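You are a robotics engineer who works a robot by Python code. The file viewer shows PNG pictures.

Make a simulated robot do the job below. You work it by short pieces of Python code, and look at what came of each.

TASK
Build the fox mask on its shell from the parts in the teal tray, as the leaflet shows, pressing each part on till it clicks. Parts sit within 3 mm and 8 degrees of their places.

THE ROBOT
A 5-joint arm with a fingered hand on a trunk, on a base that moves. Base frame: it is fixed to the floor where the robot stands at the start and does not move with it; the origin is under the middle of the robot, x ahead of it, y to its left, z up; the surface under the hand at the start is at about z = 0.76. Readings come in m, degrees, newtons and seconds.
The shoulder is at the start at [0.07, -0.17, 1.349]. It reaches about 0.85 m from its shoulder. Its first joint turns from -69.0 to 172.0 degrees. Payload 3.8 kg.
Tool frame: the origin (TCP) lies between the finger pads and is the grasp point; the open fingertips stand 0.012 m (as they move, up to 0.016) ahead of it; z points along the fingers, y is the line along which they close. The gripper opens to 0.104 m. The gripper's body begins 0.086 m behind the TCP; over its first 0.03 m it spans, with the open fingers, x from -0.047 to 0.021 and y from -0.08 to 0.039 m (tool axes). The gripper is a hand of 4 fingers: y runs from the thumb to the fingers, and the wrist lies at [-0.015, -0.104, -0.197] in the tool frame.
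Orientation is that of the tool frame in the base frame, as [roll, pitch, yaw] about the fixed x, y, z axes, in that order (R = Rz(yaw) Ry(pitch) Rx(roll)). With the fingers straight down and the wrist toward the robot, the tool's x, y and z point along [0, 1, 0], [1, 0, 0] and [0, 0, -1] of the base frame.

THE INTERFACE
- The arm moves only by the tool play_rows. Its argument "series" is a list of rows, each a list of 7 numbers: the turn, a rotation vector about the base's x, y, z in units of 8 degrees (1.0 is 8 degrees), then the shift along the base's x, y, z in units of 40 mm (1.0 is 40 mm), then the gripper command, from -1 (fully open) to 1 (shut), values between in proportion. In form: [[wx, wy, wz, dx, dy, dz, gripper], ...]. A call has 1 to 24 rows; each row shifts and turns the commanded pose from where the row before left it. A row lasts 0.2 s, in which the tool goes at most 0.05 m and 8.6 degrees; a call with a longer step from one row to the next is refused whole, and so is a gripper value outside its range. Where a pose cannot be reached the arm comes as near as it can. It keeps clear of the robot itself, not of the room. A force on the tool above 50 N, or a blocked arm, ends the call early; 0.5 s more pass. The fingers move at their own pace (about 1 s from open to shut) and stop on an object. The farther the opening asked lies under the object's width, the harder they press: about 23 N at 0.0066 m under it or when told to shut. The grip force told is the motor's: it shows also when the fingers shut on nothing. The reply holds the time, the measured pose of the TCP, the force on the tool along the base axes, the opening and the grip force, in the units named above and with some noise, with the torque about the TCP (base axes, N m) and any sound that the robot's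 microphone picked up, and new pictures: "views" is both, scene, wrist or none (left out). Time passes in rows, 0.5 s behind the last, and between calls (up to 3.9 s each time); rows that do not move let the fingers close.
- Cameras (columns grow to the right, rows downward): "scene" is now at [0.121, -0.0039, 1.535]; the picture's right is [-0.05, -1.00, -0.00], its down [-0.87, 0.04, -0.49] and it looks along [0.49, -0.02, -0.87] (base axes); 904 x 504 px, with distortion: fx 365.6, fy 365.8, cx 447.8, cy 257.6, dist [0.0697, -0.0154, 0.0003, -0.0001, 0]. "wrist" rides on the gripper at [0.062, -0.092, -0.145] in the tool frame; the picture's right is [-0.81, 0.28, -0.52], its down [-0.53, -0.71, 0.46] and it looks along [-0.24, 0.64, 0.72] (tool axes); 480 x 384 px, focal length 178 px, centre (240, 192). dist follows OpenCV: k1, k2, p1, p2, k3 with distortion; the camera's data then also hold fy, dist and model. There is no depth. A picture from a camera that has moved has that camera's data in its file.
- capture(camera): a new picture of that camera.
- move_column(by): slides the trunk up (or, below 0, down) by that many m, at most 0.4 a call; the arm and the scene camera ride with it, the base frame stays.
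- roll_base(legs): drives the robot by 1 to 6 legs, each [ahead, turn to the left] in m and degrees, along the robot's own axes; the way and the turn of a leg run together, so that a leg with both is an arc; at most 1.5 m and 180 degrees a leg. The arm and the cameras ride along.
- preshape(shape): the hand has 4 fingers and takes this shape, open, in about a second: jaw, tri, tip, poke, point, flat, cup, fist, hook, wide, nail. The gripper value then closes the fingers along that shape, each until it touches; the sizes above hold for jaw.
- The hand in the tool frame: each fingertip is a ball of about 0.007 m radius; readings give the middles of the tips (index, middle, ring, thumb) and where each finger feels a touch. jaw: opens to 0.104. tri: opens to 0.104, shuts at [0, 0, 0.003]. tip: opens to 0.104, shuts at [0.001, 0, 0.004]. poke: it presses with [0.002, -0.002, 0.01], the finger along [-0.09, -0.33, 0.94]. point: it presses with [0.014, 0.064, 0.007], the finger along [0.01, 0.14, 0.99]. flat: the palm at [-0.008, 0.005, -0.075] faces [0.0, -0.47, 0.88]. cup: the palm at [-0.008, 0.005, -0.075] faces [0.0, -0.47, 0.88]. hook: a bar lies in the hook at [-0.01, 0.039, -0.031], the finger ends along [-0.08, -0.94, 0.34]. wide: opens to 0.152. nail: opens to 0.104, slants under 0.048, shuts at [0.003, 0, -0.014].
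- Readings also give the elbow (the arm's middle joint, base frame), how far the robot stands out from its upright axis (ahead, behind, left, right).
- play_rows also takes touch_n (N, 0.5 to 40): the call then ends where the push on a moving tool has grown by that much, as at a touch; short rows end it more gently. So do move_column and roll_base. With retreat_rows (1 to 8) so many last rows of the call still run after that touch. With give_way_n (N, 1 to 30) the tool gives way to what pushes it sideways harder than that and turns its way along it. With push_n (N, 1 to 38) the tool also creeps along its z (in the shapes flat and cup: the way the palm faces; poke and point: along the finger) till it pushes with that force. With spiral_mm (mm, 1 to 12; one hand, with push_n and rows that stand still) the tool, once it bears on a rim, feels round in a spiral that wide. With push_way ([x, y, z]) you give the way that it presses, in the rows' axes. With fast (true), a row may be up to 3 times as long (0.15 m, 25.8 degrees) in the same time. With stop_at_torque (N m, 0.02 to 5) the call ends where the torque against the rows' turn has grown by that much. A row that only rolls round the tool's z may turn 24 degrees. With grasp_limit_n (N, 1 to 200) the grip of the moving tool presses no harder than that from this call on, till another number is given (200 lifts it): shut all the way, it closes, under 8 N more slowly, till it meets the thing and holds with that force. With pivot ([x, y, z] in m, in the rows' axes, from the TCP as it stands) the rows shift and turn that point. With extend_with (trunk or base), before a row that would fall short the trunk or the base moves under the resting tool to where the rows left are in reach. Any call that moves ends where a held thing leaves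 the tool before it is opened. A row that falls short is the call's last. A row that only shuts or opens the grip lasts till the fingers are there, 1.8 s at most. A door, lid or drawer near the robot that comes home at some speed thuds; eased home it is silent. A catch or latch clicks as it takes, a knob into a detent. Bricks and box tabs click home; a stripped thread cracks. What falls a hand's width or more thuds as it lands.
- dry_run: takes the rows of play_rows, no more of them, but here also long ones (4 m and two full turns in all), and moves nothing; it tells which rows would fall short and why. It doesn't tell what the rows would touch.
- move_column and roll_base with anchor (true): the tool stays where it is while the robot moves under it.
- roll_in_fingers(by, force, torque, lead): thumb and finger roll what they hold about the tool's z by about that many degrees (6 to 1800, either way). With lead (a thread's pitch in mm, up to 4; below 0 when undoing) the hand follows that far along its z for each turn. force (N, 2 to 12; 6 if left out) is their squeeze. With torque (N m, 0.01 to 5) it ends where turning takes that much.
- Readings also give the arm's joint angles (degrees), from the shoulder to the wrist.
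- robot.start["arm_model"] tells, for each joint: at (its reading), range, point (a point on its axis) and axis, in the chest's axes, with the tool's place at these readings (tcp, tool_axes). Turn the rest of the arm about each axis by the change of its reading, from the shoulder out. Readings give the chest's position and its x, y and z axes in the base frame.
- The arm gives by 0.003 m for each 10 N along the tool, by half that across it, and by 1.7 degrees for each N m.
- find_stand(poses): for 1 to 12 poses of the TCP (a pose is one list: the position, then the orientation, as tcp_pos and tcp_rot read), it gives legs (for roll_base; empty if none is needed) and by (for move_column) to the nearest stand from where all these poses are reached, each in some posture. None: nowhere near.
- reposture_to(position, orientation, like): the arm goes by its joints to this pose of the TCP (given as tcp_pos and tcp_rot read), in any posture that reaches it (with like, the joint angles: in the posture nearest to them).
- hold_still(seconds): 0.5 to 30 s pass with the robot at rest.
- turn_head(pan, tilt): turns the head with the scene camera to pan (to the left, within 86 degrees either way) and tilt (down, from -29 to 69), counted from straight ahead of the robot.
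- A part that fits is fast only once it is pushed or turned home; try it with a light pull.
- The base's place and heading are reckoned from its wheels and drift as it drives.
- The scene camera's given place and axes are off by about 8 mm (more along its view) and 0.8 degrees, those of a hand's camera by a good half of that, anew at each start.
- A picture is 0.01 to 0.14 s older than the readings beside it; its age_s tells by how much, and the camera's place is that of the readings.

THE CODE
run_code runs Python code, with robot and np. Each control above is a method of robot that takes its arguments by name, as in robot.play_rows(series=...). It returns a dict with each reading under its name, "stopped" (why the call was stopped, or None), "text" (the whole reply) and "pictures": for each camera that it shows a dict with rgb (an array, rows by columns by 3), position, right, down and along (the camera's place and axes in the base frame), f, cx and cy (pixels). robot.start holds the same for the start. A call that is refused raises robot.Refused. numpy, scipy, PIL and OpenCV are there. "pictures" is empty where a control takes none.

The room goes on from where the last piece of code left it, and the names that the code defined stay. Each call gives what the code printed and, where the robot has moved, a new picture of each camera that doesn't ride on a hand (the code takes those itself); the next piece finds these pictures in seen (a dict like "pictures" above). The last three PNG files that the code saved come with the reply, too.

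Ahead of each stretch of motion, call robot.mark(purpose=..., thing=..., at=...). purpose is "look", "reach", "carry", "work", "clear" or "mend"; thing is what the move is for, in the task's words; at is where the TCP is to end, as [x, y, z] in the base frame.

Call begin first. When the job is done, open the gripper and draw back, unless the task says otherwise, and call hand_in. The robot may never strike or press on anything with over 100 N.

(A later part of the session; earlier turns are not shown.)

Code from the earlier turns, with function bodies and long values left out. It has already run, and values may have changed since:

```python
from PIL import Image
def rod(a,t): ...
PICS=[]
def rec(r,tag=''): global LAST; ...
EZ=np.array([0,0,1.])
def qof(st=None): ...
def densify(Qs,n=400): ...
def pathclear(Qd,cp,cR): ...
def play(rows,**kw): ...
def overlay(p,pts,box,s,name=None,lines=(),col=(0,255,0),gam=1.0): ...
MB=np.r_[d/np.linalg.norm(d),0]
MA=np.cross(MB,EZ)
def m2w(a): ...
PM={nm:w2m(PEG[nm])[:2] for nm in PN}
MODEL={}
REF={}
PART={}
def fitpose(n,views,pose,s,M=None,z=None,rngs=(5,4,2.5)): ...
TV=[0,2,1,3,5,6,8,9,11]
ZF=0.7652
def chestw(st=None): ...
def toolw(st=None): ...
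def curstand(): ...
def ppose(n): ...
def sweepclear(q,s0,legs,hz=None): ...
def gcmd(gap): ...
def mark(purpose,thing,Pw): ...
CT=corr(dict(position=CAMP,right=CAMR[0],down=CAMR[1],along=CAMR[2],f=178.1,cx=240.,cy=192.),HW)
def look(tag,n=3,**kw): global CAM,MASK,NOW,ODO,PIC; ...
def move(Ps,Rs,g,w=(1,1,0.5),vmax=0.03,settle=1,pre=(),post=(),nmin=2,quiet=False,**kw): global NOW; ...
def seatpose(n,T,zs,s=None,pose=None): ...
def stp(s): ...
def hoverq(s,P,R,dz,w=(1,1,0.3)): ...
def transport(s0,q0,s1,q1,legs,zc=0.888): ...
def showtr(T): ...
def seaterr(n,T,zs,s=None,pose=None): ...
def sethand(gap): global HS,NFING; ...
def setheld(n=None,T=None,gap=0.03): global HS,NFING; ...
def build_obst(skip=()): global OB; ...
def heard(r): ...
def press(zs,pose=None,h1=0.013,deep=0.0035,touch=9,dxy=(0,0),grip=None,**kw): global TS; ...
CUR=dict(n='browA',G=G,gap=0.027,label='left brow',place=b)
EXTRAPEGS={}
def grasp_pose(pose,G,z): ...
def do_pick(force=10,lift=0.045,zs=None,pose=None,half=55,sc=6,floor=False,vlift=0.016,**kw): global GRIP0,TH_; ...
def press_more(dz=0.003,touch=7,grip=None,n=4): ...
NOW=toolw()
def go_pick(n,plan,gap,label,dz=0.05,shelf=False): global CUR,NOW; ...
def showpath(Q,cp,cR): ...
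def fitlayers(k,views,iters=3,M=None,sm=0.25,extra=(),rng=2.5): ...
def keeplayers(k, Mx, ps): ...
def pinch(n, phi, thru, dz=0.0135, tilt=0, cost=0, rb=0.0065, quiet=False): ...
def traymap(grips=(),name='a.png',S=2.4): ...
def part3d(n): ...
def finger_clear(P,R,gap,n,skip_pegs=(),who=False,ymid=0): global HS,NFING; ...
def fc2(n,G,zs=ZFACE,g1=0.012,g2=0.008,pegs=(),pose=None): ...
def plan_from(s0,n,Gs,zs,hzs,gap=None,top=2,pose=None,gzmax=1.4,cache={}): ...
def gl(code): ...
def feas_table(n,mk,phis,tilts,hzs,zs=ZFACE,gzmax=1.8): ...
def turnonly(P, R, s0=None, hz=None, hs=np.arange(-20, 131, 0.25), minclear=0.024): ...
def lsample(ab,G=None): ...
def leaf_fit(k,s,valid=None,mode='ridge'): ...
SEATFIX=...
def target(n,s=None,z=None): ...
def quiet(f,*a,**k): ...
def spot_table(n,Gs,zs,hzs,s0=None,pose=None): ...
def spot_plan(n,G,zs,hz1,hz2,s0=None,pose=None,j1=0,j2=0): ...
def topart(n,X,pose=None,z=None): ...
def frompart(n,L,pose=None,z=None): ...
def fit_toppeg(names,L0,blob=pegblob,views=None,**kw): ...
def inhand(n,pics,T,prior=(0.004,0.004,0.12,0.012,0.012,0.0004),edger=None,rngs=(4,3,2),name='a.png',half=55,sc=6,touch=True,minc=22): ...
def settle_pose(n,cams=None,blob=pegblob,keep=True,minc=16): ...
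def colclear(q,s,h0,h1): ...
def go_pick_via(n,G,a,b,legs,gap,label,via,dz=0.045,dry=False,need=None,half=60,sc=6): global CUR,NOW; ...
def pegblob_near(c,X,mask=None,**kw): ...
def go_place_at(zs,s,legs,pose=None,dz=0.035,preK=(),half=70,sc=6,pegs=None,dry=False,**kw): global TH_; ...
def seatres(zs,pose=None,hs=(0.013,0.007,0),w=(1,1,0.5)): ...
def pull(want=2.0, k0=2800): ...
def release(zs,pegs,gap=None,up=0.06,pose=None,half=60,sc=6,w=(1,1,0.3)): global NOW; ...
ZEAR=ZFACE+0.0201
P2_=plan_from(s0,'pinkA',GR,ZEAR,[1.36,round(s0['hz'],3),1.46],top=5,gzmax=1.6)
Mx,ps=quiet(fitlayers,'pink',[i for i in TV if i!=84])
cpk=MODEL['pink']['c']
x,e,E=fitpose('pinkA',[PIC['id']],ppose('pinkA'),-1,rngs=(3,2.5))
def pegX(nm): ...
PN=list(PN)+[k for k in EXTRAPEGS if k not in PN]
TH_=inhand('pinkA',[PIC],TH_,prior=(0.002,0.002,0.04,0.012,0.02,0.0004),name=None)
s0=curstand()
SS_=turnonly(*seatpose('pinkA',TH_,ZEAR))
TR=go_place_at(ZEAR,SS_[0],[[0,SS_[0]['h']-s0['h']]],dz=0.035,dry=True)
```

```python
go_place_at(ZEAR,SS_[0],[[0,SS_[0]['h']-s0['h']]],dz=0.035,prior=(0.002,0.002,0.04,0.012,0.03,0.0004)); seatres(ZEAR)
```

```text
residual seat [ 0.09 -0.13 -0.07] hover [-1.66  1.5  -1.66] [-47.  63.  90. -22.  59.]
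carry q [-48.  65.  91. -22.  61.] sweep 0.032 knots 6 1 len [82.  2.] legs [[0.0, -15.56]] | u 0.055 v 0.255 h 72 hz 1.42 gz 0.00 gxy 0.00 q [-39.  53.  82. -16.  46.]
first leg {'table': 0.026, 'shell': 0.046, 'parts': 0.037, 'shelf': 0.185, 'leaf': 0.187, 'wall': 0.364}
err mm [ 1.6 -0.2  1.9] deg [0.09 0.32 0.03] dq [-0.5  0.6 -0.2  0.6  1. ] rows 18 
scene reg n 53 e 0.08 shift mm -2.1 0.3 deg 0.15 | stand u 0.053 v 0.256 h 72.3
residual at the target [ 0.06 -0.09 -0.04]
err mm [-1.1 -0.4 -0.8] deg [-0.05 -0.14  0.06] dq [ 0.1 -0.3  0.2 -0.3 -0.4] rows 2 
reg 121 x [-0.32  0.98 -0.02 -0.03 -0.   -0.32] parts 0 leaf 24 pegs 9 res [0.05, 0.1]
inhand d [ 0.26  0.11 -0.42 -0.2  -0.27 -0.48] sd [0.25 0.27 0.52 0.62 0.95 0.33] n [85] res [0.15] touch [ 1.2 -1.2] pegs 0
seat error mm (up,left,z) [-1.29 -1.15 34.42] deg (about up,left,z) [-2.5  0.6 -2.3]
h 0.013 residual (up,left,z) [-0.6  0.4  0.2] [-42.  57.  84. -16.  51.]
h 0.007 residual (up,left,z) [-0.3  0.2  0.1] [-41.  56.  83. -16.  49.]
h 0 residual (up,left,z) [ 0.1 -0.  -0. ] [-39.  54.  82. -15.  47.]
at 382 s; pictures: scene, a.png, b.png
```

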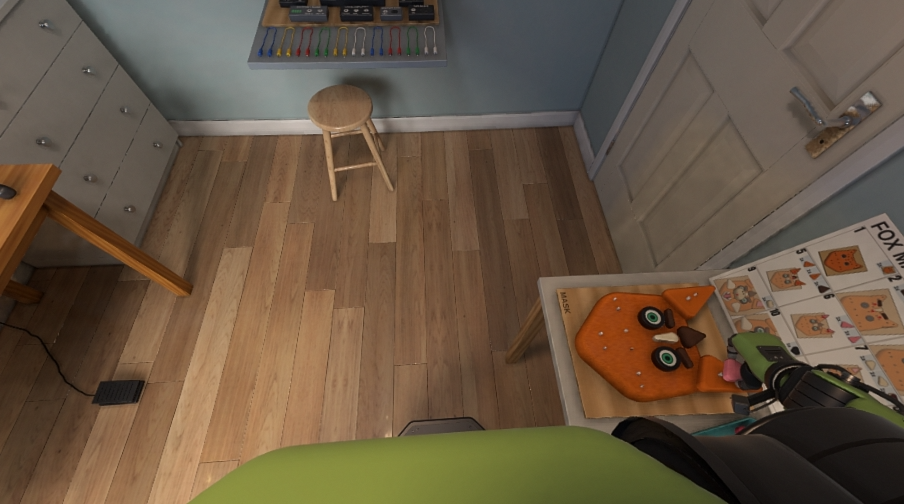

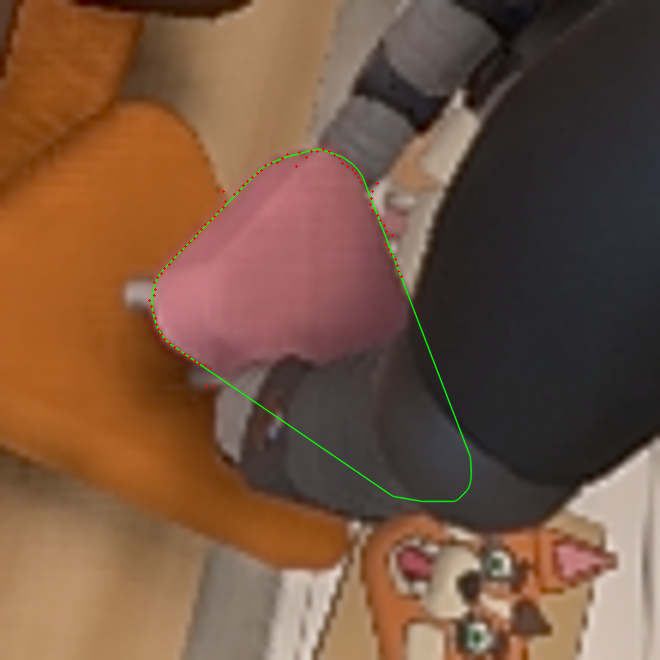

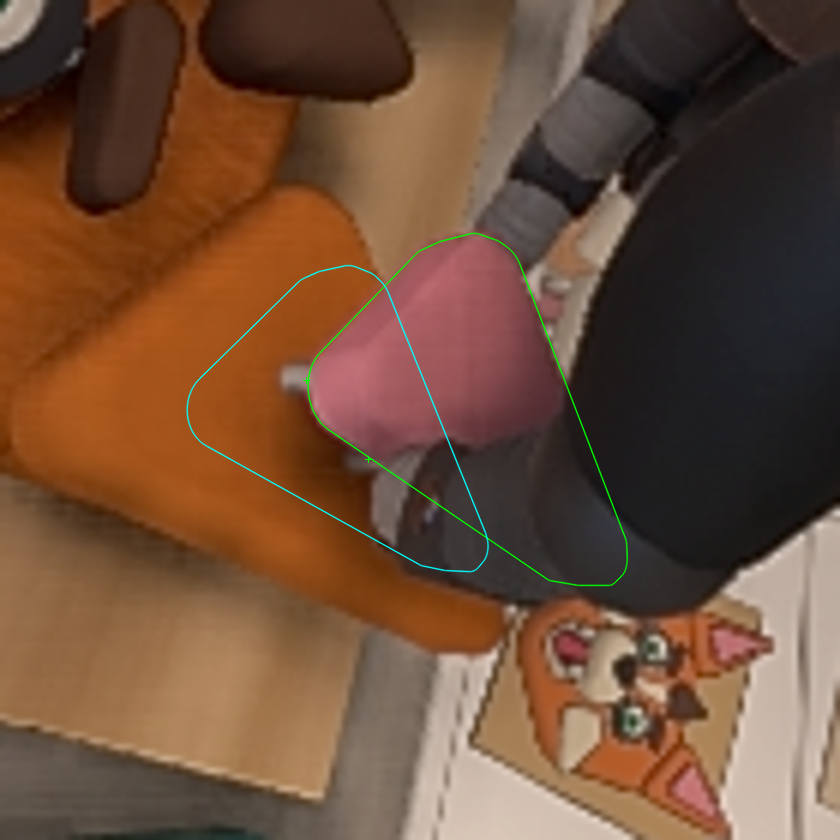

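```python
sn=press(ZEAR,name='b.png',half=60,sc=6,touch=8); print(sn)
```

```text
move res [ 0.15 -0.22 -0.13] reading-plan mm [-1.6  0.   1.4] F [-2.0, -1.4, 4.5] gap 0.0342 8.2 |  {'touch': [[0.0015, 0.0201, 0.0058], None, None, [-0.0001, -0.0212, 0.0036]], "joints allow a turn about the tool's z of": [0.0, 0.0], 'heard': 'snap'}
reg 122 x [ 0.37  0.46  0.01 -0.08 -0.03 -0.01] parts 0 leaf 20 pegs 5 res [0.07, 0.08]
inhand d [ 0.57  1.13  0.98 -1.58 -0.31 -0.16] sd [0.31 0.29 0.63 1.02 1.   0.39] n [85] res [0.15] touch [0.9 0.8] pegs 0
seat error mm (up,left,z) [ 0.38  0.32 -1.54] deg (about up,left,z) [-1.4 -0.1  0.9]
True
at 385 s; pictures: scene, b.png
```

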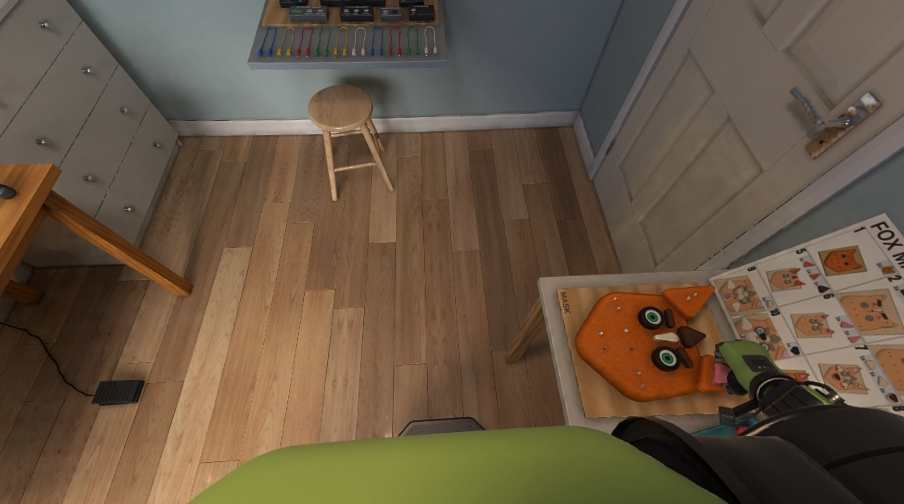

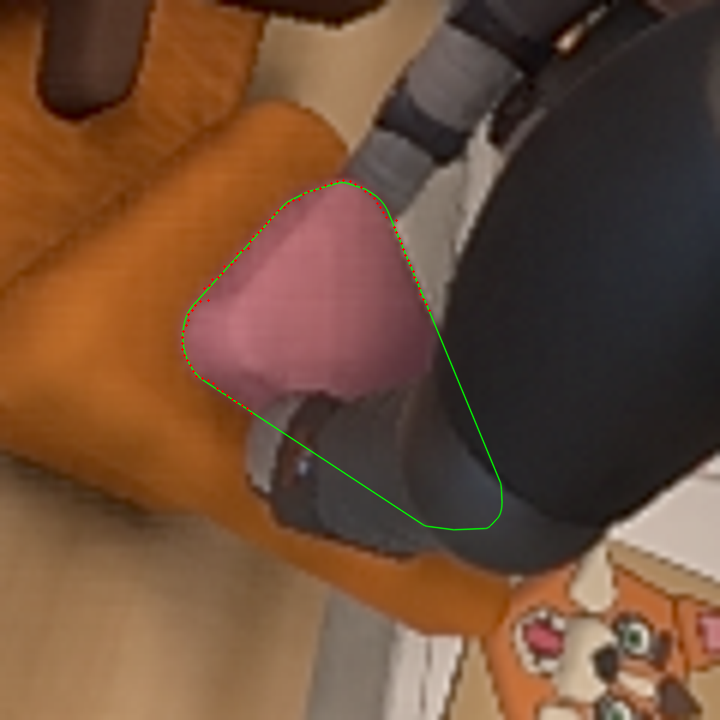

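```python
ok=pull(1.8); print(ok)
if ok: release(ZEAR,{'earB0','earB1'},gap=0.05,up=0.05,w=(1,1,0.6)); ab,tn=settle_pose('pinkA')
```

```text
pull 2.5 mm F [-0.66, 0.0, -0.82] k 2086 
pull 0.7 mm F [-0.58, 0.66, -1.94] 
True
open 0.05 [0.7, -0.4, 0.2] None 
move res [-3.7   2.41 -2.05] reading-plan mm [1.  1.7 0.3] F [0.7, -0.5, 0.0] gap 0.05 0.1 |  {"joints allow a turn about the tool's z of": [0.0, 0.0]}
heard: 
reg 123 x [-1.31 -0.75  0.04 -0.11  0.   -0.26] parts 0 leaf 28 pegs 8 res [0.07, 0.08]
pinkA seated off by (up,left) mm [-0.49 -0.35] deg 1.9 edges 114
pinkA vs REF (up,outward) mm [-0.79 -0.01] turn (left version) -1.31 edges [115] pegs []
at 390 s; pictures: scene, a.png
```

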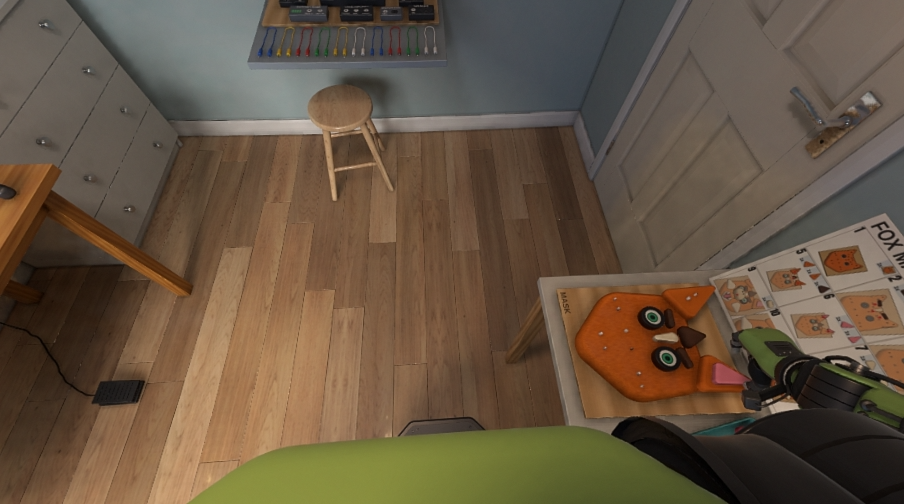

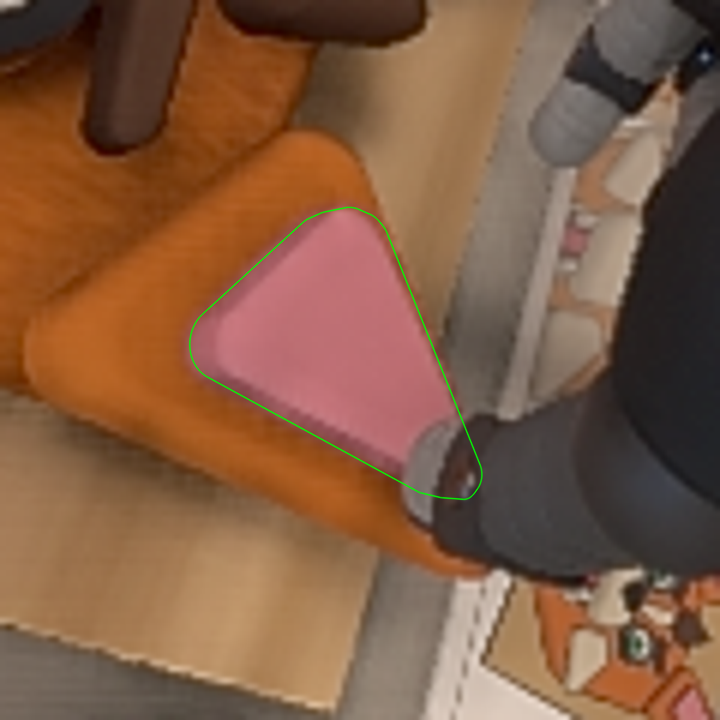

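```python
SEATFIX['pink']=(-0.0007,0,-0.9); s0=curstand(); build_obst()
GL=[pinch('pinkB',ph,p,dz=0.0138,tilt=t,quiet=True) for ph,p,t in((-52,cpk[1,:2]+[0.0005,0],0),(-52,cpk[1,:2]+[0.0005,0],6),(-88,cpk[2,:2]+[0.0005,0],0),(-88,cpk[2,:2]+[0.0005,0],8))]
spot_table('pinkB',GL,ZEAR,(1.3,1.36,1.42))
P1_=plan_from(s0,'pinkB',GL,ZEAR,[1.36,round(s0['hz'],3)],top=3)
cc=MODEL['cheek']['c']; print(cc*1e3)
for n in('cheekA','cheekB'):
    s=PART[n]['s']
    for ph,p in((-17*s,cc[1,:2]),(163*s,cc[1,:2]),(32*s,cc[2,:2]),(-148*s,cc[2,:2]),(8*s,(cc[1,:2]+cc[2,:2])/2),(-172*s,(cc[1,:2]+cc[2,:2])/2),(95*s,cc[0,:2]),(-85*s,cc[0,:2])):
        G=pinch(n,ph,p,dz=0.015); fc2(n,G,pegs=('cheekLo','cheekLi','cheekRo','cheekRi'))
```

```text
pinkB -52 0
    pick  hz 1.30 h -8 gz 0.7 cl 40 q4 -64 | hz 1.30 h 8 gz 0.7 cl 40 q4 -58
    place hz 1.30 h 72 gz 0.5 cl 48 q4 -109 | hz 1.36 h 75 gz 1.0 cl 48 q4 -97
pinkB -52 6
    pick  hz 1.30 h 6 gz 0.4 cl 40 q4 -51 | hz 1.36 h -2 gz 0.5 cl 40 q4 -45
    place hz 1.30 h 72 gz 0.6 cl 47 q4 -109 | hz 1.36 h 75 gz 0.9 cl 47 q4 -97 | hz 1.42 h 79 gz 1.9 cl 47 q4 -81
pinkB -88 0
    pick  hz 1.30 h 8 gz 1.4 cl 40 q4 -87 | hz 1.36 h 16 gz 1.3 cl 40 q4 -76 | hz 1.42 h 28 gz 1.0 cl 40 q4 -63
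    place 
pinkB -88 8
    pick  hz 1.30 h 10 gz 1.4 cl 39 q4 -78 | hz 1.36 h 30 gz 0.9 cl 39 q4 -63
    place hz 1.30 h 72 gz 1.1 cl 49 q4 -108
pinkB 1.27 phi -52 tilt 0 
   pick  u 0.050 v 0.399 h 10 hz 1.42 gz 0.04 gxy 1.06 q [-30.  44.  62. -17.  82.] [[0.15, 0.01], [-0.0, -62.4]] 
   place u 0.050 v 0.398 h 64 hz 1.42 gz 0.92 gxy 1.33 q [ 10.  31.  61. -95. 123.] [[-0.0, 54.0]]
pinkB 1.31 phi -52 tilt 6 
   pick  u 0.050 v 0.348 h 7 hz 1.42 gz 0.02 gxy 1.01 q [-29.  41.  69. -19.  80.] [[0.1, -2.99], [-0.01, -62.4]] 
   place u 0.050 v 0.341 h 70 hz 1.42 gz 1.01 gxy 1.38 q [ 12.  33.  57. -91. 129.] [[-0.01, 63.0]]
pinkB 1.62 phi -88 tilt 8 
   pick  u 0.010 v 0.176 h 43 hz 1.42 gz 0.95 gxy 1.00 q [-42.  37.  81. -61. 146.] [[0.0, -26.99], [-0.09, -2.4]] 
   place u 0.030 v 0.406 h 61 hz 1.42 gz 1.28 gxy 2.10 q [ 28.  29.  34. -94. 149.] [[0.04, 33.01], [0.19, -15.01]]
[[ -5.2775  40.8753   5.6057]
 [  6.9187  -9.4736  22.4223]
 [-12.3191 -14.1952  14.7795]]
cheekA phi -17 width 54.6 contact angles [-2. -2.] centroid off the line 7.4
    cheekA -17 0 pick 39.7 rim 5  place -1.9 ringB 0
cheekA phi 163 width 54.6 contact angles [2. 2.] centroid off the line -7.4
    cheekA 163 0 pick 46.8 rim 4  place -5.3 ringB 2
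cheekA phi 32 width 56.3 contact angles [-2. -2.] centroid off the line 5.7
    cheekA 32 0 pick 34.1 rim 5  place 26.8 mouthL 5
cheekA phi -148 width 56.3 contact angles [2. 2.] centroid off the line -5.7
    cheekA -148 0 pick 41.9 rim 3  place 28.1 ringB 2
cheekA phi 8 width 56.9 contact angles [-0.  4.] centroid off the line 11.6
    cheekA 8 0 pick 31.6 rim 5  place 6.9 ringB 0
cheekA phi -172 width 56.9 contact angles [-4.  0.] centroid off the line -11.6
    cheekA -172 0 pick 39.4 rim 3  place 5.9 ringB 2
cheekA phi 95 width 78.2 contact angles [-1. 13.] centroid off the line -1.9
    cheekA 95 0 pick 37.3 cheekB 5  place 9.0 muzL 2
cheekA phi -85 width 78.2 contact angles [-12.   1.] centroid off the line 1.9
    cheekA -85 0 pick 44.9 cheekB 3  place 10.9 muzL 0
cheekB phi 17 width 54.6 contact angles [2. 2.] centroid off the line -7.4
    cheekB 17 0 pick -0.6 rim 2  place -1.0 ringA 3
cheekB phi -163 width 54.6 contact angles [-2. -2.] centroid off the line 7.4
    cheekB -163 0 pick 2.3 rim 0  place -5.6 ringA 2
cheekB phi -32 width 56.3 contact angles [2. 2.] centroid off the line -5.7
    cheekB -32 0 pick -4.8 rim 2  place 27.7 mouthR 5
cheekB phi 148 width 56.3 contact angles [-2. -2.] centroid off the line 5.7
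    cheekB 148 0 pick -3.3 rim 0  place 26.8 ringA 2
cheekB phi -8 width 56.9 contact angles [ 0. -4.] centroid off the line -11.6
    cheekB -8 0 pick -5.4 rim 1  place 6.7 ringA 3
cheekB phi 172 width 56.9 contact angles [ 4. -0.] centroid off the line 11.6
    cheekB 172 0 pick -5.2 rim 0  place 4.7 ringA 2
cheekB phi -95 width 78.2 contact angles [  1. -13.] centroid off the line 1.9
    cheekB -95 0 pick 27.2 rim 5  place 8.9 muzR 2
cheekB phi 85 width 78.2 contact angles [12. -1.] centroid off the line -1.9
    cheekB 85 0 pick 29.4 rim 3  place 11.0 muzR 0
at 390 s; pictures: none, as the robot has not moved
```

```python
def vet_pick(n,plan,gap,dz=0.045,show=False):
    c_,G,a,b,l1,l2=plan; s0=curstand(); sethand(gap); build_obst(); P,R=grasp_pose(ppose(n),G,ZF); q1=hoverq(a,P,R,dz)[0]; TR=transport(s0,qof(),a,q1,l1); showtr(TR); hz=TR['hzc']; L=[]
    if hz-s0['hz']>0.004: L.append(colclear(qof(),s0,s0['hz'],hz))
    if TR['A']: L.append(pathclear(densify([qof()]+TR['A'],30),*stp(dict(s0,hz=hz))))
    if l1: L.append(sweepclear(TR['qc'],s0,l1,hz))
    if TR['B']: L.append(pathclear(densify([TR['qc']]+TR['B'],30),*stp(dict(a,hz=hz))))
    if hz-a['hz']>0.004: L.append(colclear(q1,a,hz,a['hz']))
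    m={k:min(l[k] for l in L) for k in L[0]}; print(m); return min(m['shelf'],m['leaf'])>0.022 and min(m.values())>0.012
if vet_pick('pinkB',P1_[0],0.053): go_pick('pinkB',P1_[0],0.053,'left pink inner ear',dz=0.045)
```

```text
carry q [-51.  69.  93. -22.  66.] sweep 0.037 knots 0 1 len [ 0. 27.] legs [[0.15, 0.01], [-0.0, -62.4]] | u 0.050 v 0.399 h 10 hz 1.42 gz 0.04 gxy 1.06 q [-30.  44.  62. -17.  82.]
{'table': 0.032, 'shell': 0.06, 'parts': 0.034, 'shelf': 0.045, 'leaf': 0.09, 'wall': 0.251}
carry q [-51.  69.  93. -22.  66.] sweep 0.037 knots 0 1 len [ 0. 27.] legs [[0.15, 0.01], [-0.0, -62.4]] | u 0.050 v 0.399 h 10 hz 1.42 gz 0.04 gxy 1.06 q [-30.  44.  62. -17.  82.]
scene reg n 129 e 0.05 shift mm 3.7 1.6 deg 0.91 | stand u 0.052 v 0.401 h 9.8
residual at the target [-0.01 -0.   -0.  ]
err mm [0.7 1.  1.3] deg [ 0.13 -0.05 -0.07] dq [-0.4  0.3  0.5 -0.3  0.5] rows 9 
reg 125 x [ 0.28  0.38  0.1  -0.06 -0.25 -0.05] parts 4 leaf 0 pegs 0 res [0.3]
pose in this picture vs model mm,deg [-0.1   0.17  1.01] err 0.42 114
at 396 s; pictures: scene, a.png
```

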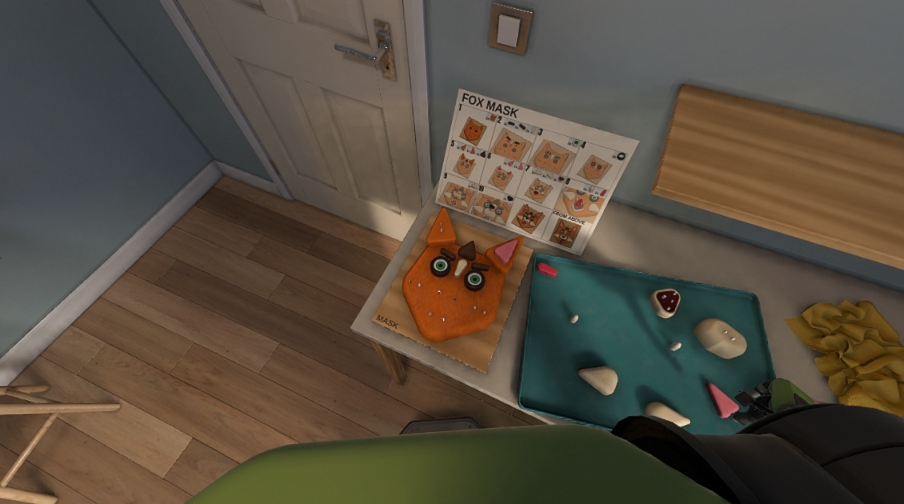

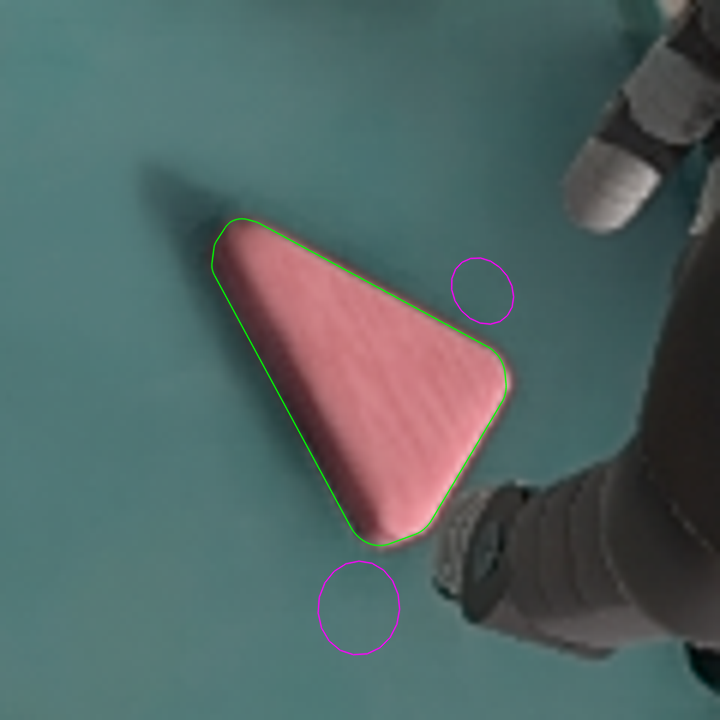

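```python
do_pick(8,lift=0.04,zs=ZEAR,vlift=0.01,half=60,sc=5,prior=(0.004,0.004,0.12,0.012,0.02,0.0004))
TH_=inhand('pinkB',[PIC],TH_,prior=(0.002,0.002,0.04,0.012,0.02,0.0004),name=None)
setheld('pinkB',TH_,LAST['finger_gap']); build_obst(); s0=curstand(); SS_=turnonly(*seatpose('pinkB',TH_,ZEAR))
TR=go_place_at(ZEAR,SS_[0],[[0,SS_[0]['h']-s0['h']]],dz=0.035,dry=True); print(TR['sw'])
if TR['B']: print(pathclear(densify([TR['qc']]+TR['B'],30),*stp(TR['s1'])))
```

```text
move res [0. 0. 0.] reading-plan mm [-0.7  0.6 -0.8] F [0.2, 0.0, -0.4] gap 0.0523 0.1 |  {"joints allow a turn about the tool's z of": [30.0, 0.0]}
grip 0.0384 7.9 [0.1, -0.3, -0.7] [[0.0002, 0.0197, 0.0044], None, None, [0.0008, -0.0218, 0.0037]] 
reg 126 x [ 0.4  -0.99  0.01  0.13 -0.36 -0.2 ] parts 3 leaf 0 pegs 0 res [0.4]
tool above floor mm [13.1 13.1 13.8]
move res [ 0.17  0.2  -0.08] reading-plan mm [-0.8  1.  -1.9] F [-0.3, 0.1, 0.4] gap 0.0379 8.3 |  {'touch': [[-0.0002, 0.0197, 0.0043], None, None, [0.001, -0.021, 0.0048]], "joints allow a turn about the tool's z of": [10.0, -10.0]}
reg 127 x [-1.09 -0.46 -0.12 -0.03 -0.28 -0.41] parts 3 leaf 0 pegs 0 res [0.32]
inhand d [ 0.04 -1.5  -2.37  0.11 -0.4  -0.12] sd [0.16 0.19 0.48 0.62 0.69 0.27] n [154, 162] res [0.21, 0.21] touch [ 0.6 -1. ] pegs 0
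part in tool mm [13.3  4.4 13.5]
inhand d [ 0.03 -0.03 -0.25  0.21 -0.89 -0.24] sd [0.14 0.17 0.45 0.61 0.64 0.26] n [161] res [0.07] touch [ 0.7 -1.4] pegs 0
turn only: u 0.052 v 0.400 h 64 hz 1.42 gz 0.94 gxy 0.00 q [  7.  31.  65. -94. 123.] clear 0.047
residual seat [ 0.02  0.01 -0.01] hover [-1.64 -1.06  2.02] [   5.   33.   74. -101.  121.]
carry q [-26.  50.  89. -69. 111.] sweep 0.031 knots 1 1 len [46. 32.] legs [[0.0, 54.12]] | u 0.052 v 0.400 h 64 hz 1.42 gz 0.00 gxy 0.00 q [  7.  31.  65. -94. 123.]
first leg {'table': 0.023, 'shell': 0.359, 'parts': 0.024, 'shelf': 0.112, 'leaf': 0.301, 'wall': 0.332}
0.031
{'table': 0.084, 'shell': 0.041, 'parts': 0.022, 'shelf': 0.165, 'leaf': 0.073, 'wall': 0.241}
at 402 s; pictures: scene, a.png
```

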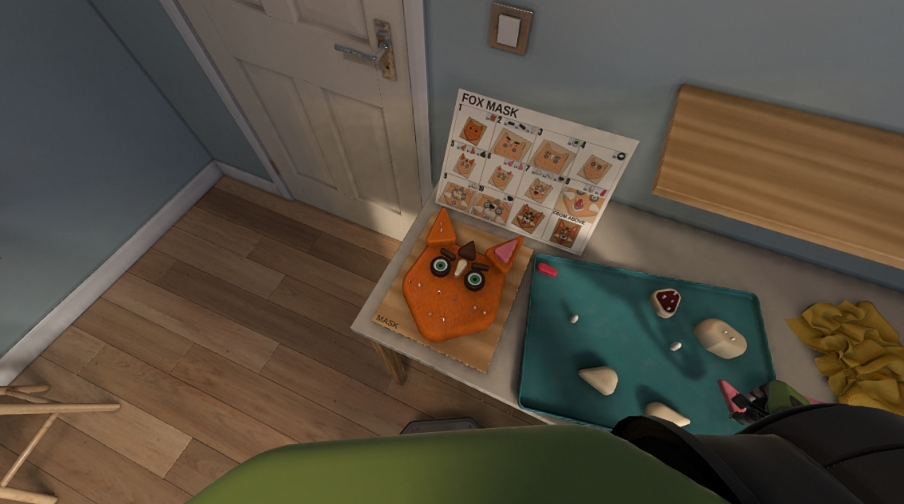

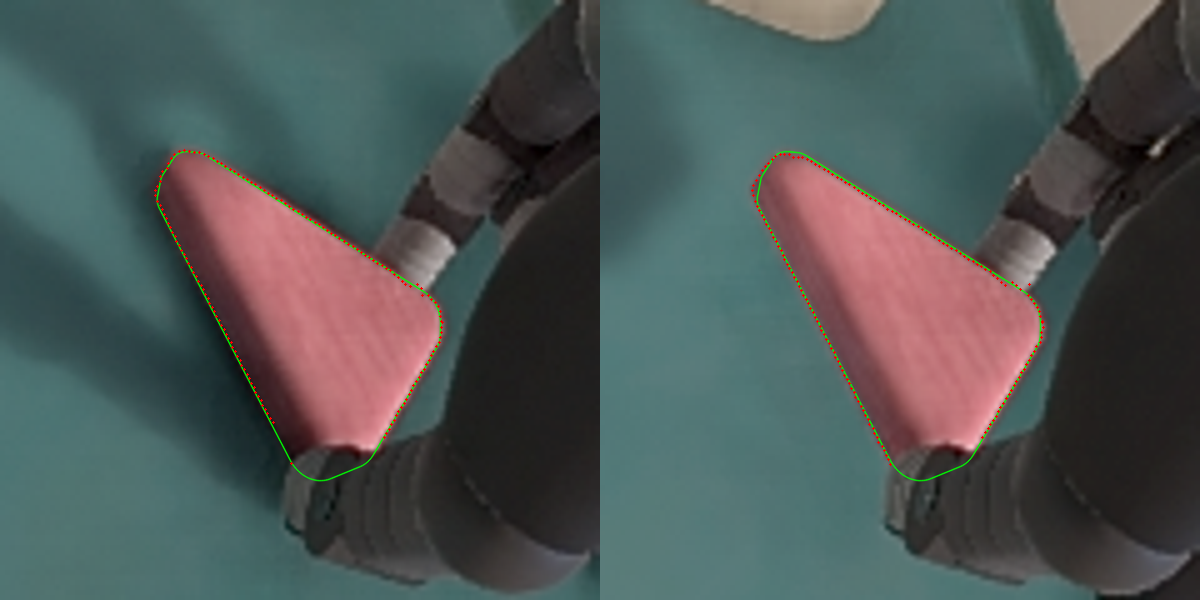

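```python
go_place_at(ZEAR,SS_[0],[[0,SS_[0]['h']-s0['h']]],dz=0.035,prior=(0.002,0.002,0.04,0.012,0.03,0.0004),name=None); seatres(ZEAR)
```

```text
residual seat [ 0.02  0.01 -0.01] hover [-1.64 -1.06  2.02] [   5.   33.   74. -101.  121.]
carry q [-26.  50.  89. -69. 111.] sweep 0.031 knots 1 1 len [46. 32.] legs [[0.0, 54.12]] | u 0.052 v 0.400 h 64 hz 1.42 gz 0.00 gxy 0.00 q [  7.  31.  65. -94. 123.]
first leg {'table': 0.023, 'shell': 0.359, 'parts': 0.024, 'shelf': 0.112, 'leaf': 0.301, 'wall': 0.332}
err mm [-0.9  0.3  1.4] deg [-0.43  0.47  0.11] dq [-0.2  0.2  0.4 -0.6 -0.2] rows 7 
scene reg n 39 e 0.05 shift mm -1.8 -0.1 deg -0.82 | stand u 0.050 v 0.399 h 64.1
residual at the target [-0.04 -0.03  0.02]
err mm [ 0.8  1.3 -0.8] deg [-0.04  0.32  0.14] dq [ 0.1 -0.1  0.  -0.2 -0.5] rows 8 
reg 129 x [ 1.07 -0.21 -0.    0.03  0.05  1.79] parts 0 leaf 88 pegs 5 res [0.05, 0.15]
inhand d [-0.05 -0.01  0.68 -0.09 -0.52 -0.14] sd [0.17 0.18 0.55 0.64 0.83 0.3 ] n [112] res [0.11] touch [ 1.  -0.9] pegs 0
seat error mm (up,left,z) [ 1.47  0.6  35.67] deg (about up,left,z) [-1.7 -0.8  2.9]
h 0.013 residual (up,left,z) [-0.3 -0.4  0.2] [  6.  32.  69. -97. 123.]
h 0.007 residual (up,left,z) [-0.1 -0.1  0.1] [  7.  32.  67. -96. 123.]
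h 0 residual (up,left,z) [ 0.2  0.2 -0.1] [  7.  31.  65. -94. 123.]
at 410 s; pictures: scene, b.png
```

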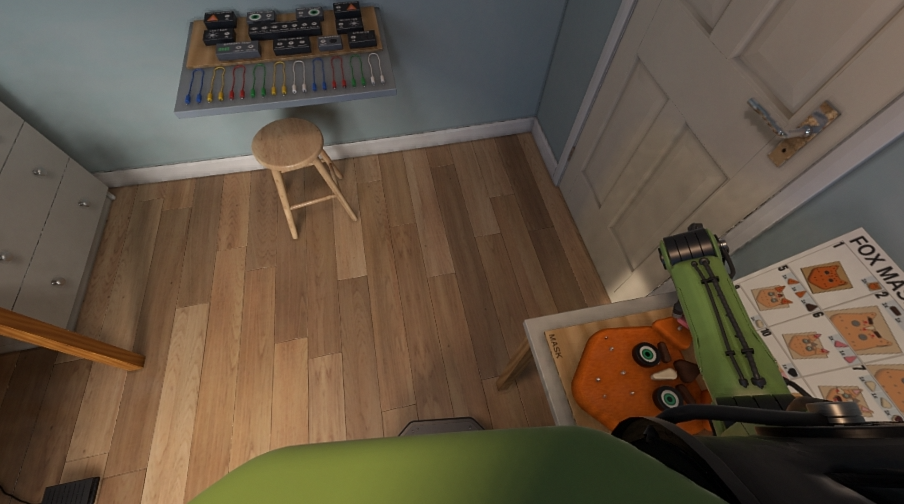

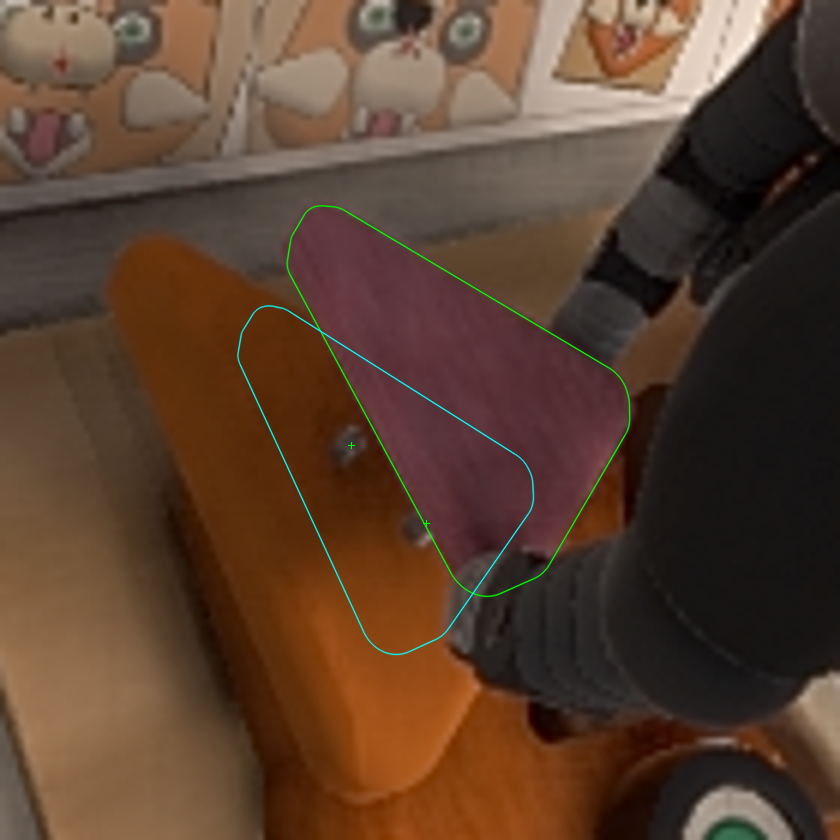

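```python
sn=press(ZEAR,name='b.png',half=60,sc=6,touch=8,minc=16); print(sn)
```

```text
move res [ 0.39  0.26 -0.21] reading-plan mm [-0.3  1.5  6.7] F [-0.9, -2.2, 3.0] gap 0.0346 7.9 | stopped in row 12: the force on the tool changed by as much as was asked; the commanded pose now lies on the row's line, as far along as the tool got {'touch': [[0.0006, 0.0205, 0.0044], None, None, [-0.0003, -0.0192, 0.0063]], "joints allow a turn about the tool's z of": [0.0, 0.0], 'stopped in row 12': "the force on the tool changed by as much as was asked; the commanded pose now lies on the row's line, as far along as the tool got"}
reg 130 x [-0.37 -0.46  0.02  0.15  0.04  0.79] parts 0 leaf 72 pegs 4 res [0.07, 0.12]
inhand d [-0.45  0.1  -1.09 -0.3  -1.18 -0.84] sd [0.21 0.2  0.69 1.22 0.92 0.36] n [147] res [0.14] touch [ 1.3 -3.1] pegs 0
seat error mm (up,left,z) [-0.21  0.88  3.46] deg (about up,left,z) [-0.1  0.9 -1.3]
False
at 413 s; pictures: scene, b.png
```

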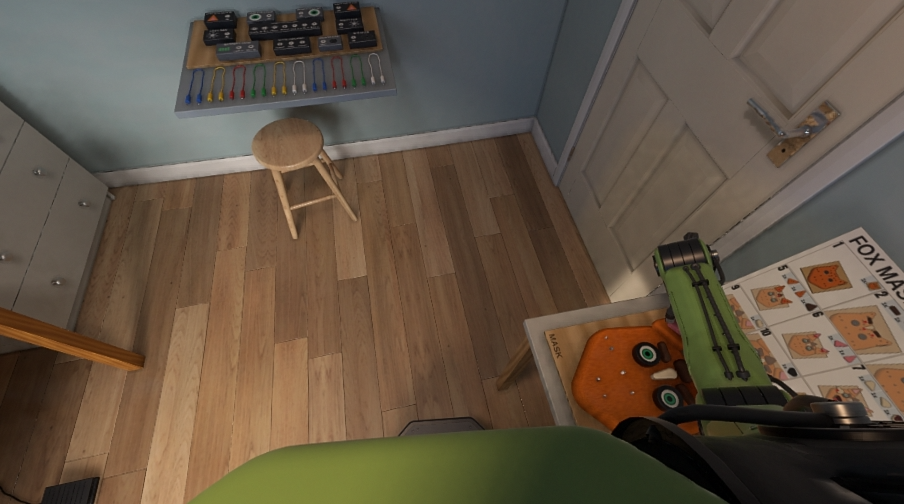

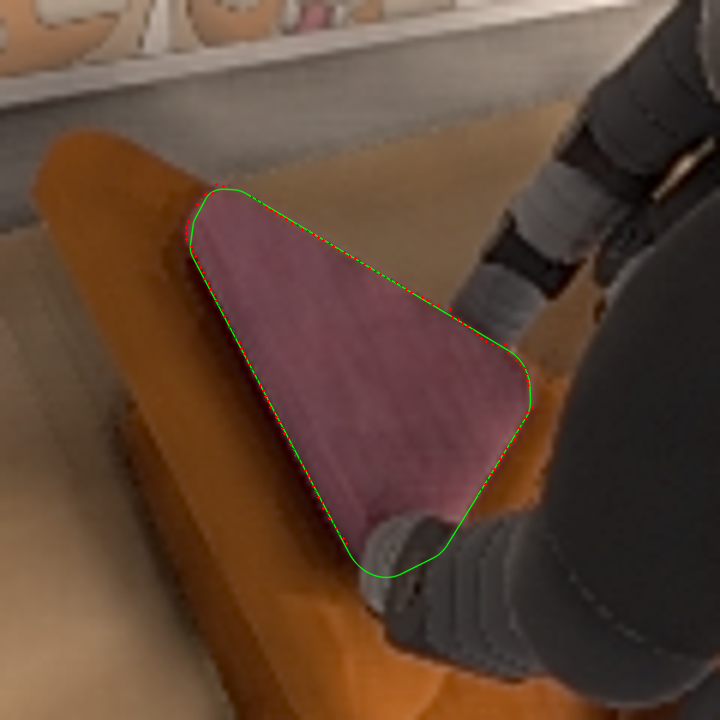

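```python
r=rec(robot.hold_still(seconds=0.5)); F=np.array(r.get('mean force',r['ft_force'])); Tq=np.array(r['torque']); print(F,Tq,r['finger_gap'],r['touch'],r['fingertips'][0],r['fingertips'][3]); print('F up,left,z',F@MA,F@MB,F[2],'torque up,left',Tq@MA,Tq@MB)
for i in(126,127,129,130): print(i,PICS[i]['state']['finger_gap'],PICS[i]['state']['touch'],PICS[i]['state']['fingertips'][0],PICS[i]['state']['fingertips'][3])
look('pinkB_stuck',6,parts=False); print('tool over seat',(NOW[0][2]-ZEAR)*1e3,(toolw()[0][2]-ZEAR)*1e3)
TS=inhand('pinkB',[PIC],TH_,prior=(0.003,0.003,0.06,0.1,0.1,0.003),half=50,sc=8,minc=14,touch=False); seaterr('pinkB',TS,ZEAR)
ims=[overlay(dict(CT,rgb=PICS[i]['rgb']),[],(185,150,285,250),6,gam=0.6) for i in(129,PIC['id'])]; Image.fromarray(np.hstack(ims)).save('b.png')
```

```text
[-1.09 -2.11  4.19] [0.06 0.02 0.01] 0.0348 [[0.0, 0.0205, 0.0046], None, None, [-0.0001, -0.019, 0.0064]] [0.0018, 0.0246, 0.0043] [-0.0007, -0.0235, 0.0017]
F up,left,z -0.3917493169180299 -2.342377525655132 4.19 torque up,left 0.05099701982004854 0.03740727161226245
126 0.0384 [[0.0002, 0.0197, 0.0044], None, None, [0.0008, -0.0218, 0.0037]] [-0.0007, 0.0249, 0.0048] [-0.0006, -0.0276, 0.0028]
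127 0.0379 [[-0.0002, 0.0197, 0.0043], None, None, [0.001, -0.021, 0.0048]] [-0.0007, 0.0249, 0.0048] [-0.0006, -0.0276, 0.0028]
129 0.0373 [[-0.0006, 0.02, 0.0041], None, None, [-0.0003, -0.0216, 0.0057]] [0.0005, 0.0239, 0.0042] [-0.0006, -0.0276, 0.0028]
130 0.0346 [[0.0006, 0.0205, 0.0044], None, None, [-0.0003, -0.0192, 0.0063]] [0.0005, 0.0239, 0.0042] [-0.0001, -0.0234, 0.002]
reg 131 x [ 0.04 -0.03 -0.01  0.15  0.05  0.72] parts 0 leaf 72 pegs 4 res [0.08, 0.08]
tool over seat 18.156350061517724 16.900000000000027
inhand d [-0.08 -0.08  0.53  3.84  0.31 -1.24] sd [0.36 0.25 1.43 2.71 1.9  0.64] n [153] res [0.14] touch None pegs 0
seat error mm (up,left,z) [0.08 0.74 3.62] deg (about up,left,z) [-2.4 -2.8  0.3]
at 413 s; pictures: scene, a.png, b.png
```

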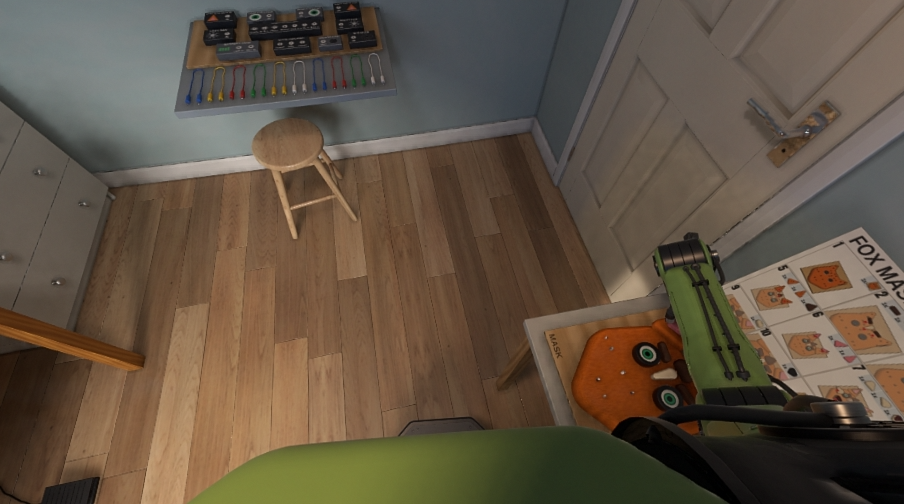

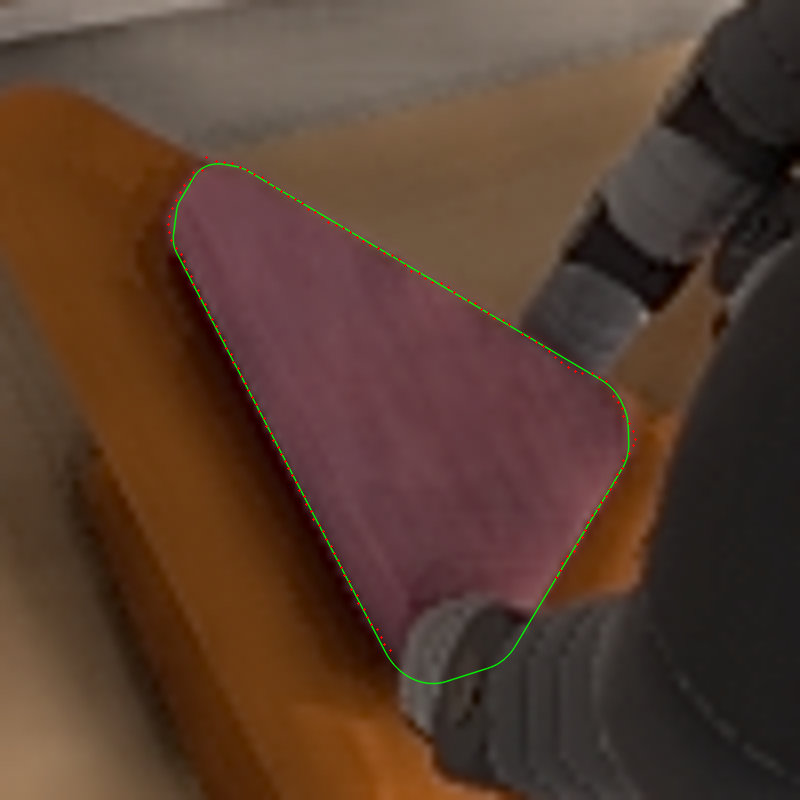

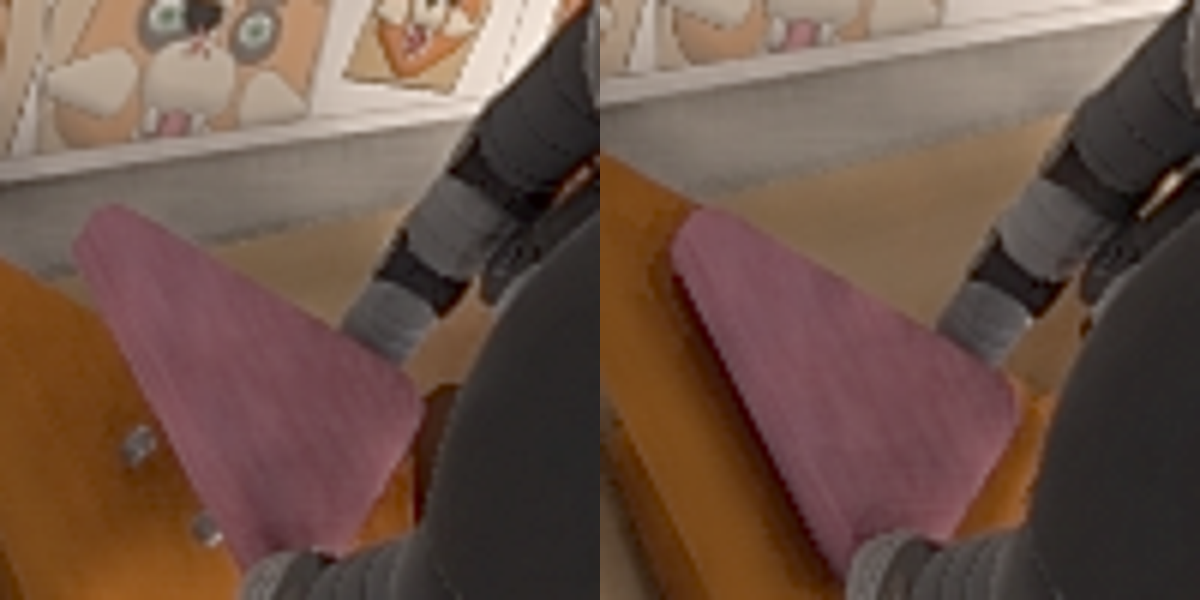

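```python
mark('mend','left pink inner ear',NOW[0]-[0,0,0.004])
r=play([[0]*6+[gcmd(0.051)]]); print(r['finger_gap'],r['ft_force'],r.get('touch'),heard(r))
look('pinkB_free',6,parts=False); print('tool over seat',(NOW[0][2]-ZEAR)*1e3)
x_,y_,th_=target('pinkB'); T0_=(NOW[1].T@rod(EZ,th_),NOW[1].T@(np.array([x_,y_,ZEAR+0.001])-NOW[0]))
TS=inhand('pinkB',[PIC],T0_,prior=(0.001,0.001,0.04,0.06,0.06,0.003),half=50,sc=8,minc=14,touch=False); seaterr('pinkB',TS,ZEAR)
```

```text
0.0503 [0.3, 1.1, -0.7] None 
reg 132 x [-0.46  0.58  0.16  0.05  0.02  1.13] parts 0 leaf 72 pegs 4 res [0.07, 0.12]
tool over seat 17.696819452746816
inhand d [-0.01  0.12  1.24 -0.69  0.24  0.44] sd [0.28 0.22 0.78 1.88 0.86 0.57] n [161] res [0.16] touch None pegs 0
seat error mm (up,left,z) [-0.05  0.36  1.43] deg (about up,left,z) [0.7 0.2 1.2]
at 415 s; pictures: scene, a.png
```

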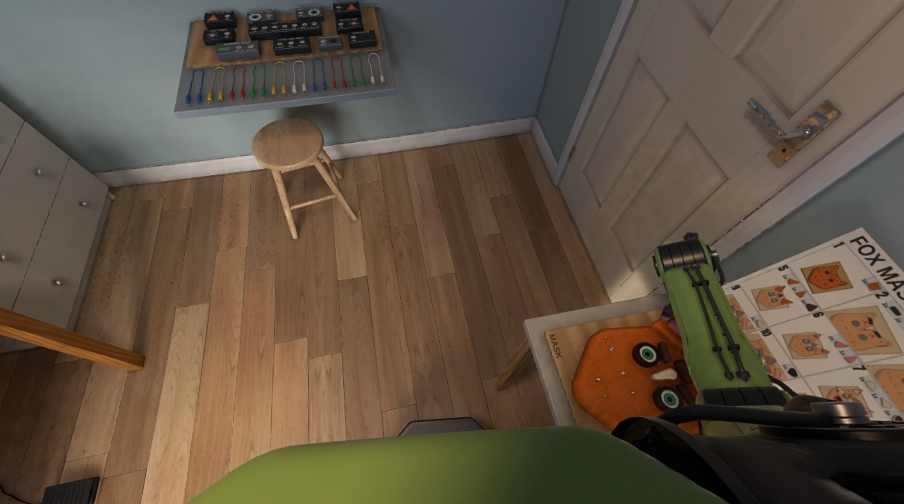

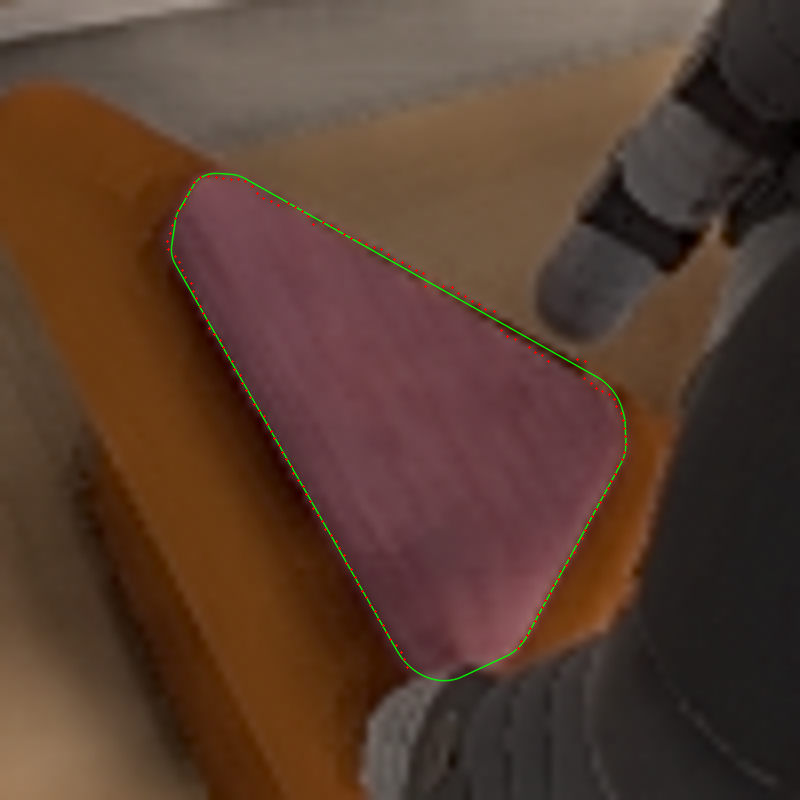

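```python
r=move([np.r_[NOW[0][:2],ZEAR+0.0142]],[NOW[1]],gcmd(0.051),vmax=0.004,settle=0,post=[1.0,1.0],grasp_limit_n=8)
mark('work','left pink inner ear',NOW[0]-[0,0,0.001])
sn=press_more(0.0045,touch=8,n=4); print(sn)
look('pinkB_seat2',5,parts=False); print('tool over seat',(NOW[0][2]-ZEAR)*1e3)
T0_=(NOW[1].T@rod(EZ,th_),NOW[1].T@(np.array([x_,y_,ZEAR])-NOW[0])); TS=inhand('pinkB',[PIC],T0_,prior=(0.001,0.001,0.04,0.06,0.06,0.003),half=50,sc=8,minc=14,touch=False); seaterr('pinkB',TS,ZEAR)
```

```text
move res [ 0.18  0.12 -0.09] reading-plan mm [ 0.4  0.7 -1.9] F [-0.1, -0.5, 0.8] gap 0.038 8.3 |  {'mean force': [0.04, -0.16, -0.04], 'touch': [[-0.0005, 0.0214, 0.0039], None, None, [0.0015, -0.0217, 0.0033]], "joints allow a turn about the tool's z of": [0.0, 0.0]}
more [0.97, 1.22, 5.56] 0.0379 [[0.0012, 0.0232, 0.0062], None, None, [0.0006, -0.022, 0.0027]] heard:  
False
reg 133 x [ 0.57 -0.32 -0.12  0.05  0.04  0.33] parts 0 leaf 69 pegs 3 res [0.07, 0.11]
tool over seat 11.587866638677946
inhand d [-0.16  0.07  0.87  0.91  0.5   0.94] sd [0.23 0.26 0.94 1.88 1.15 0.52] n [161] res [0.14] touch None pegs 0
seat error mm (up,left,z) [0.23 0.19 1.13] deg (about up,left,z) [-0.4 -1.   0.9]
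at 419 s; pictures: scene, a.png
```

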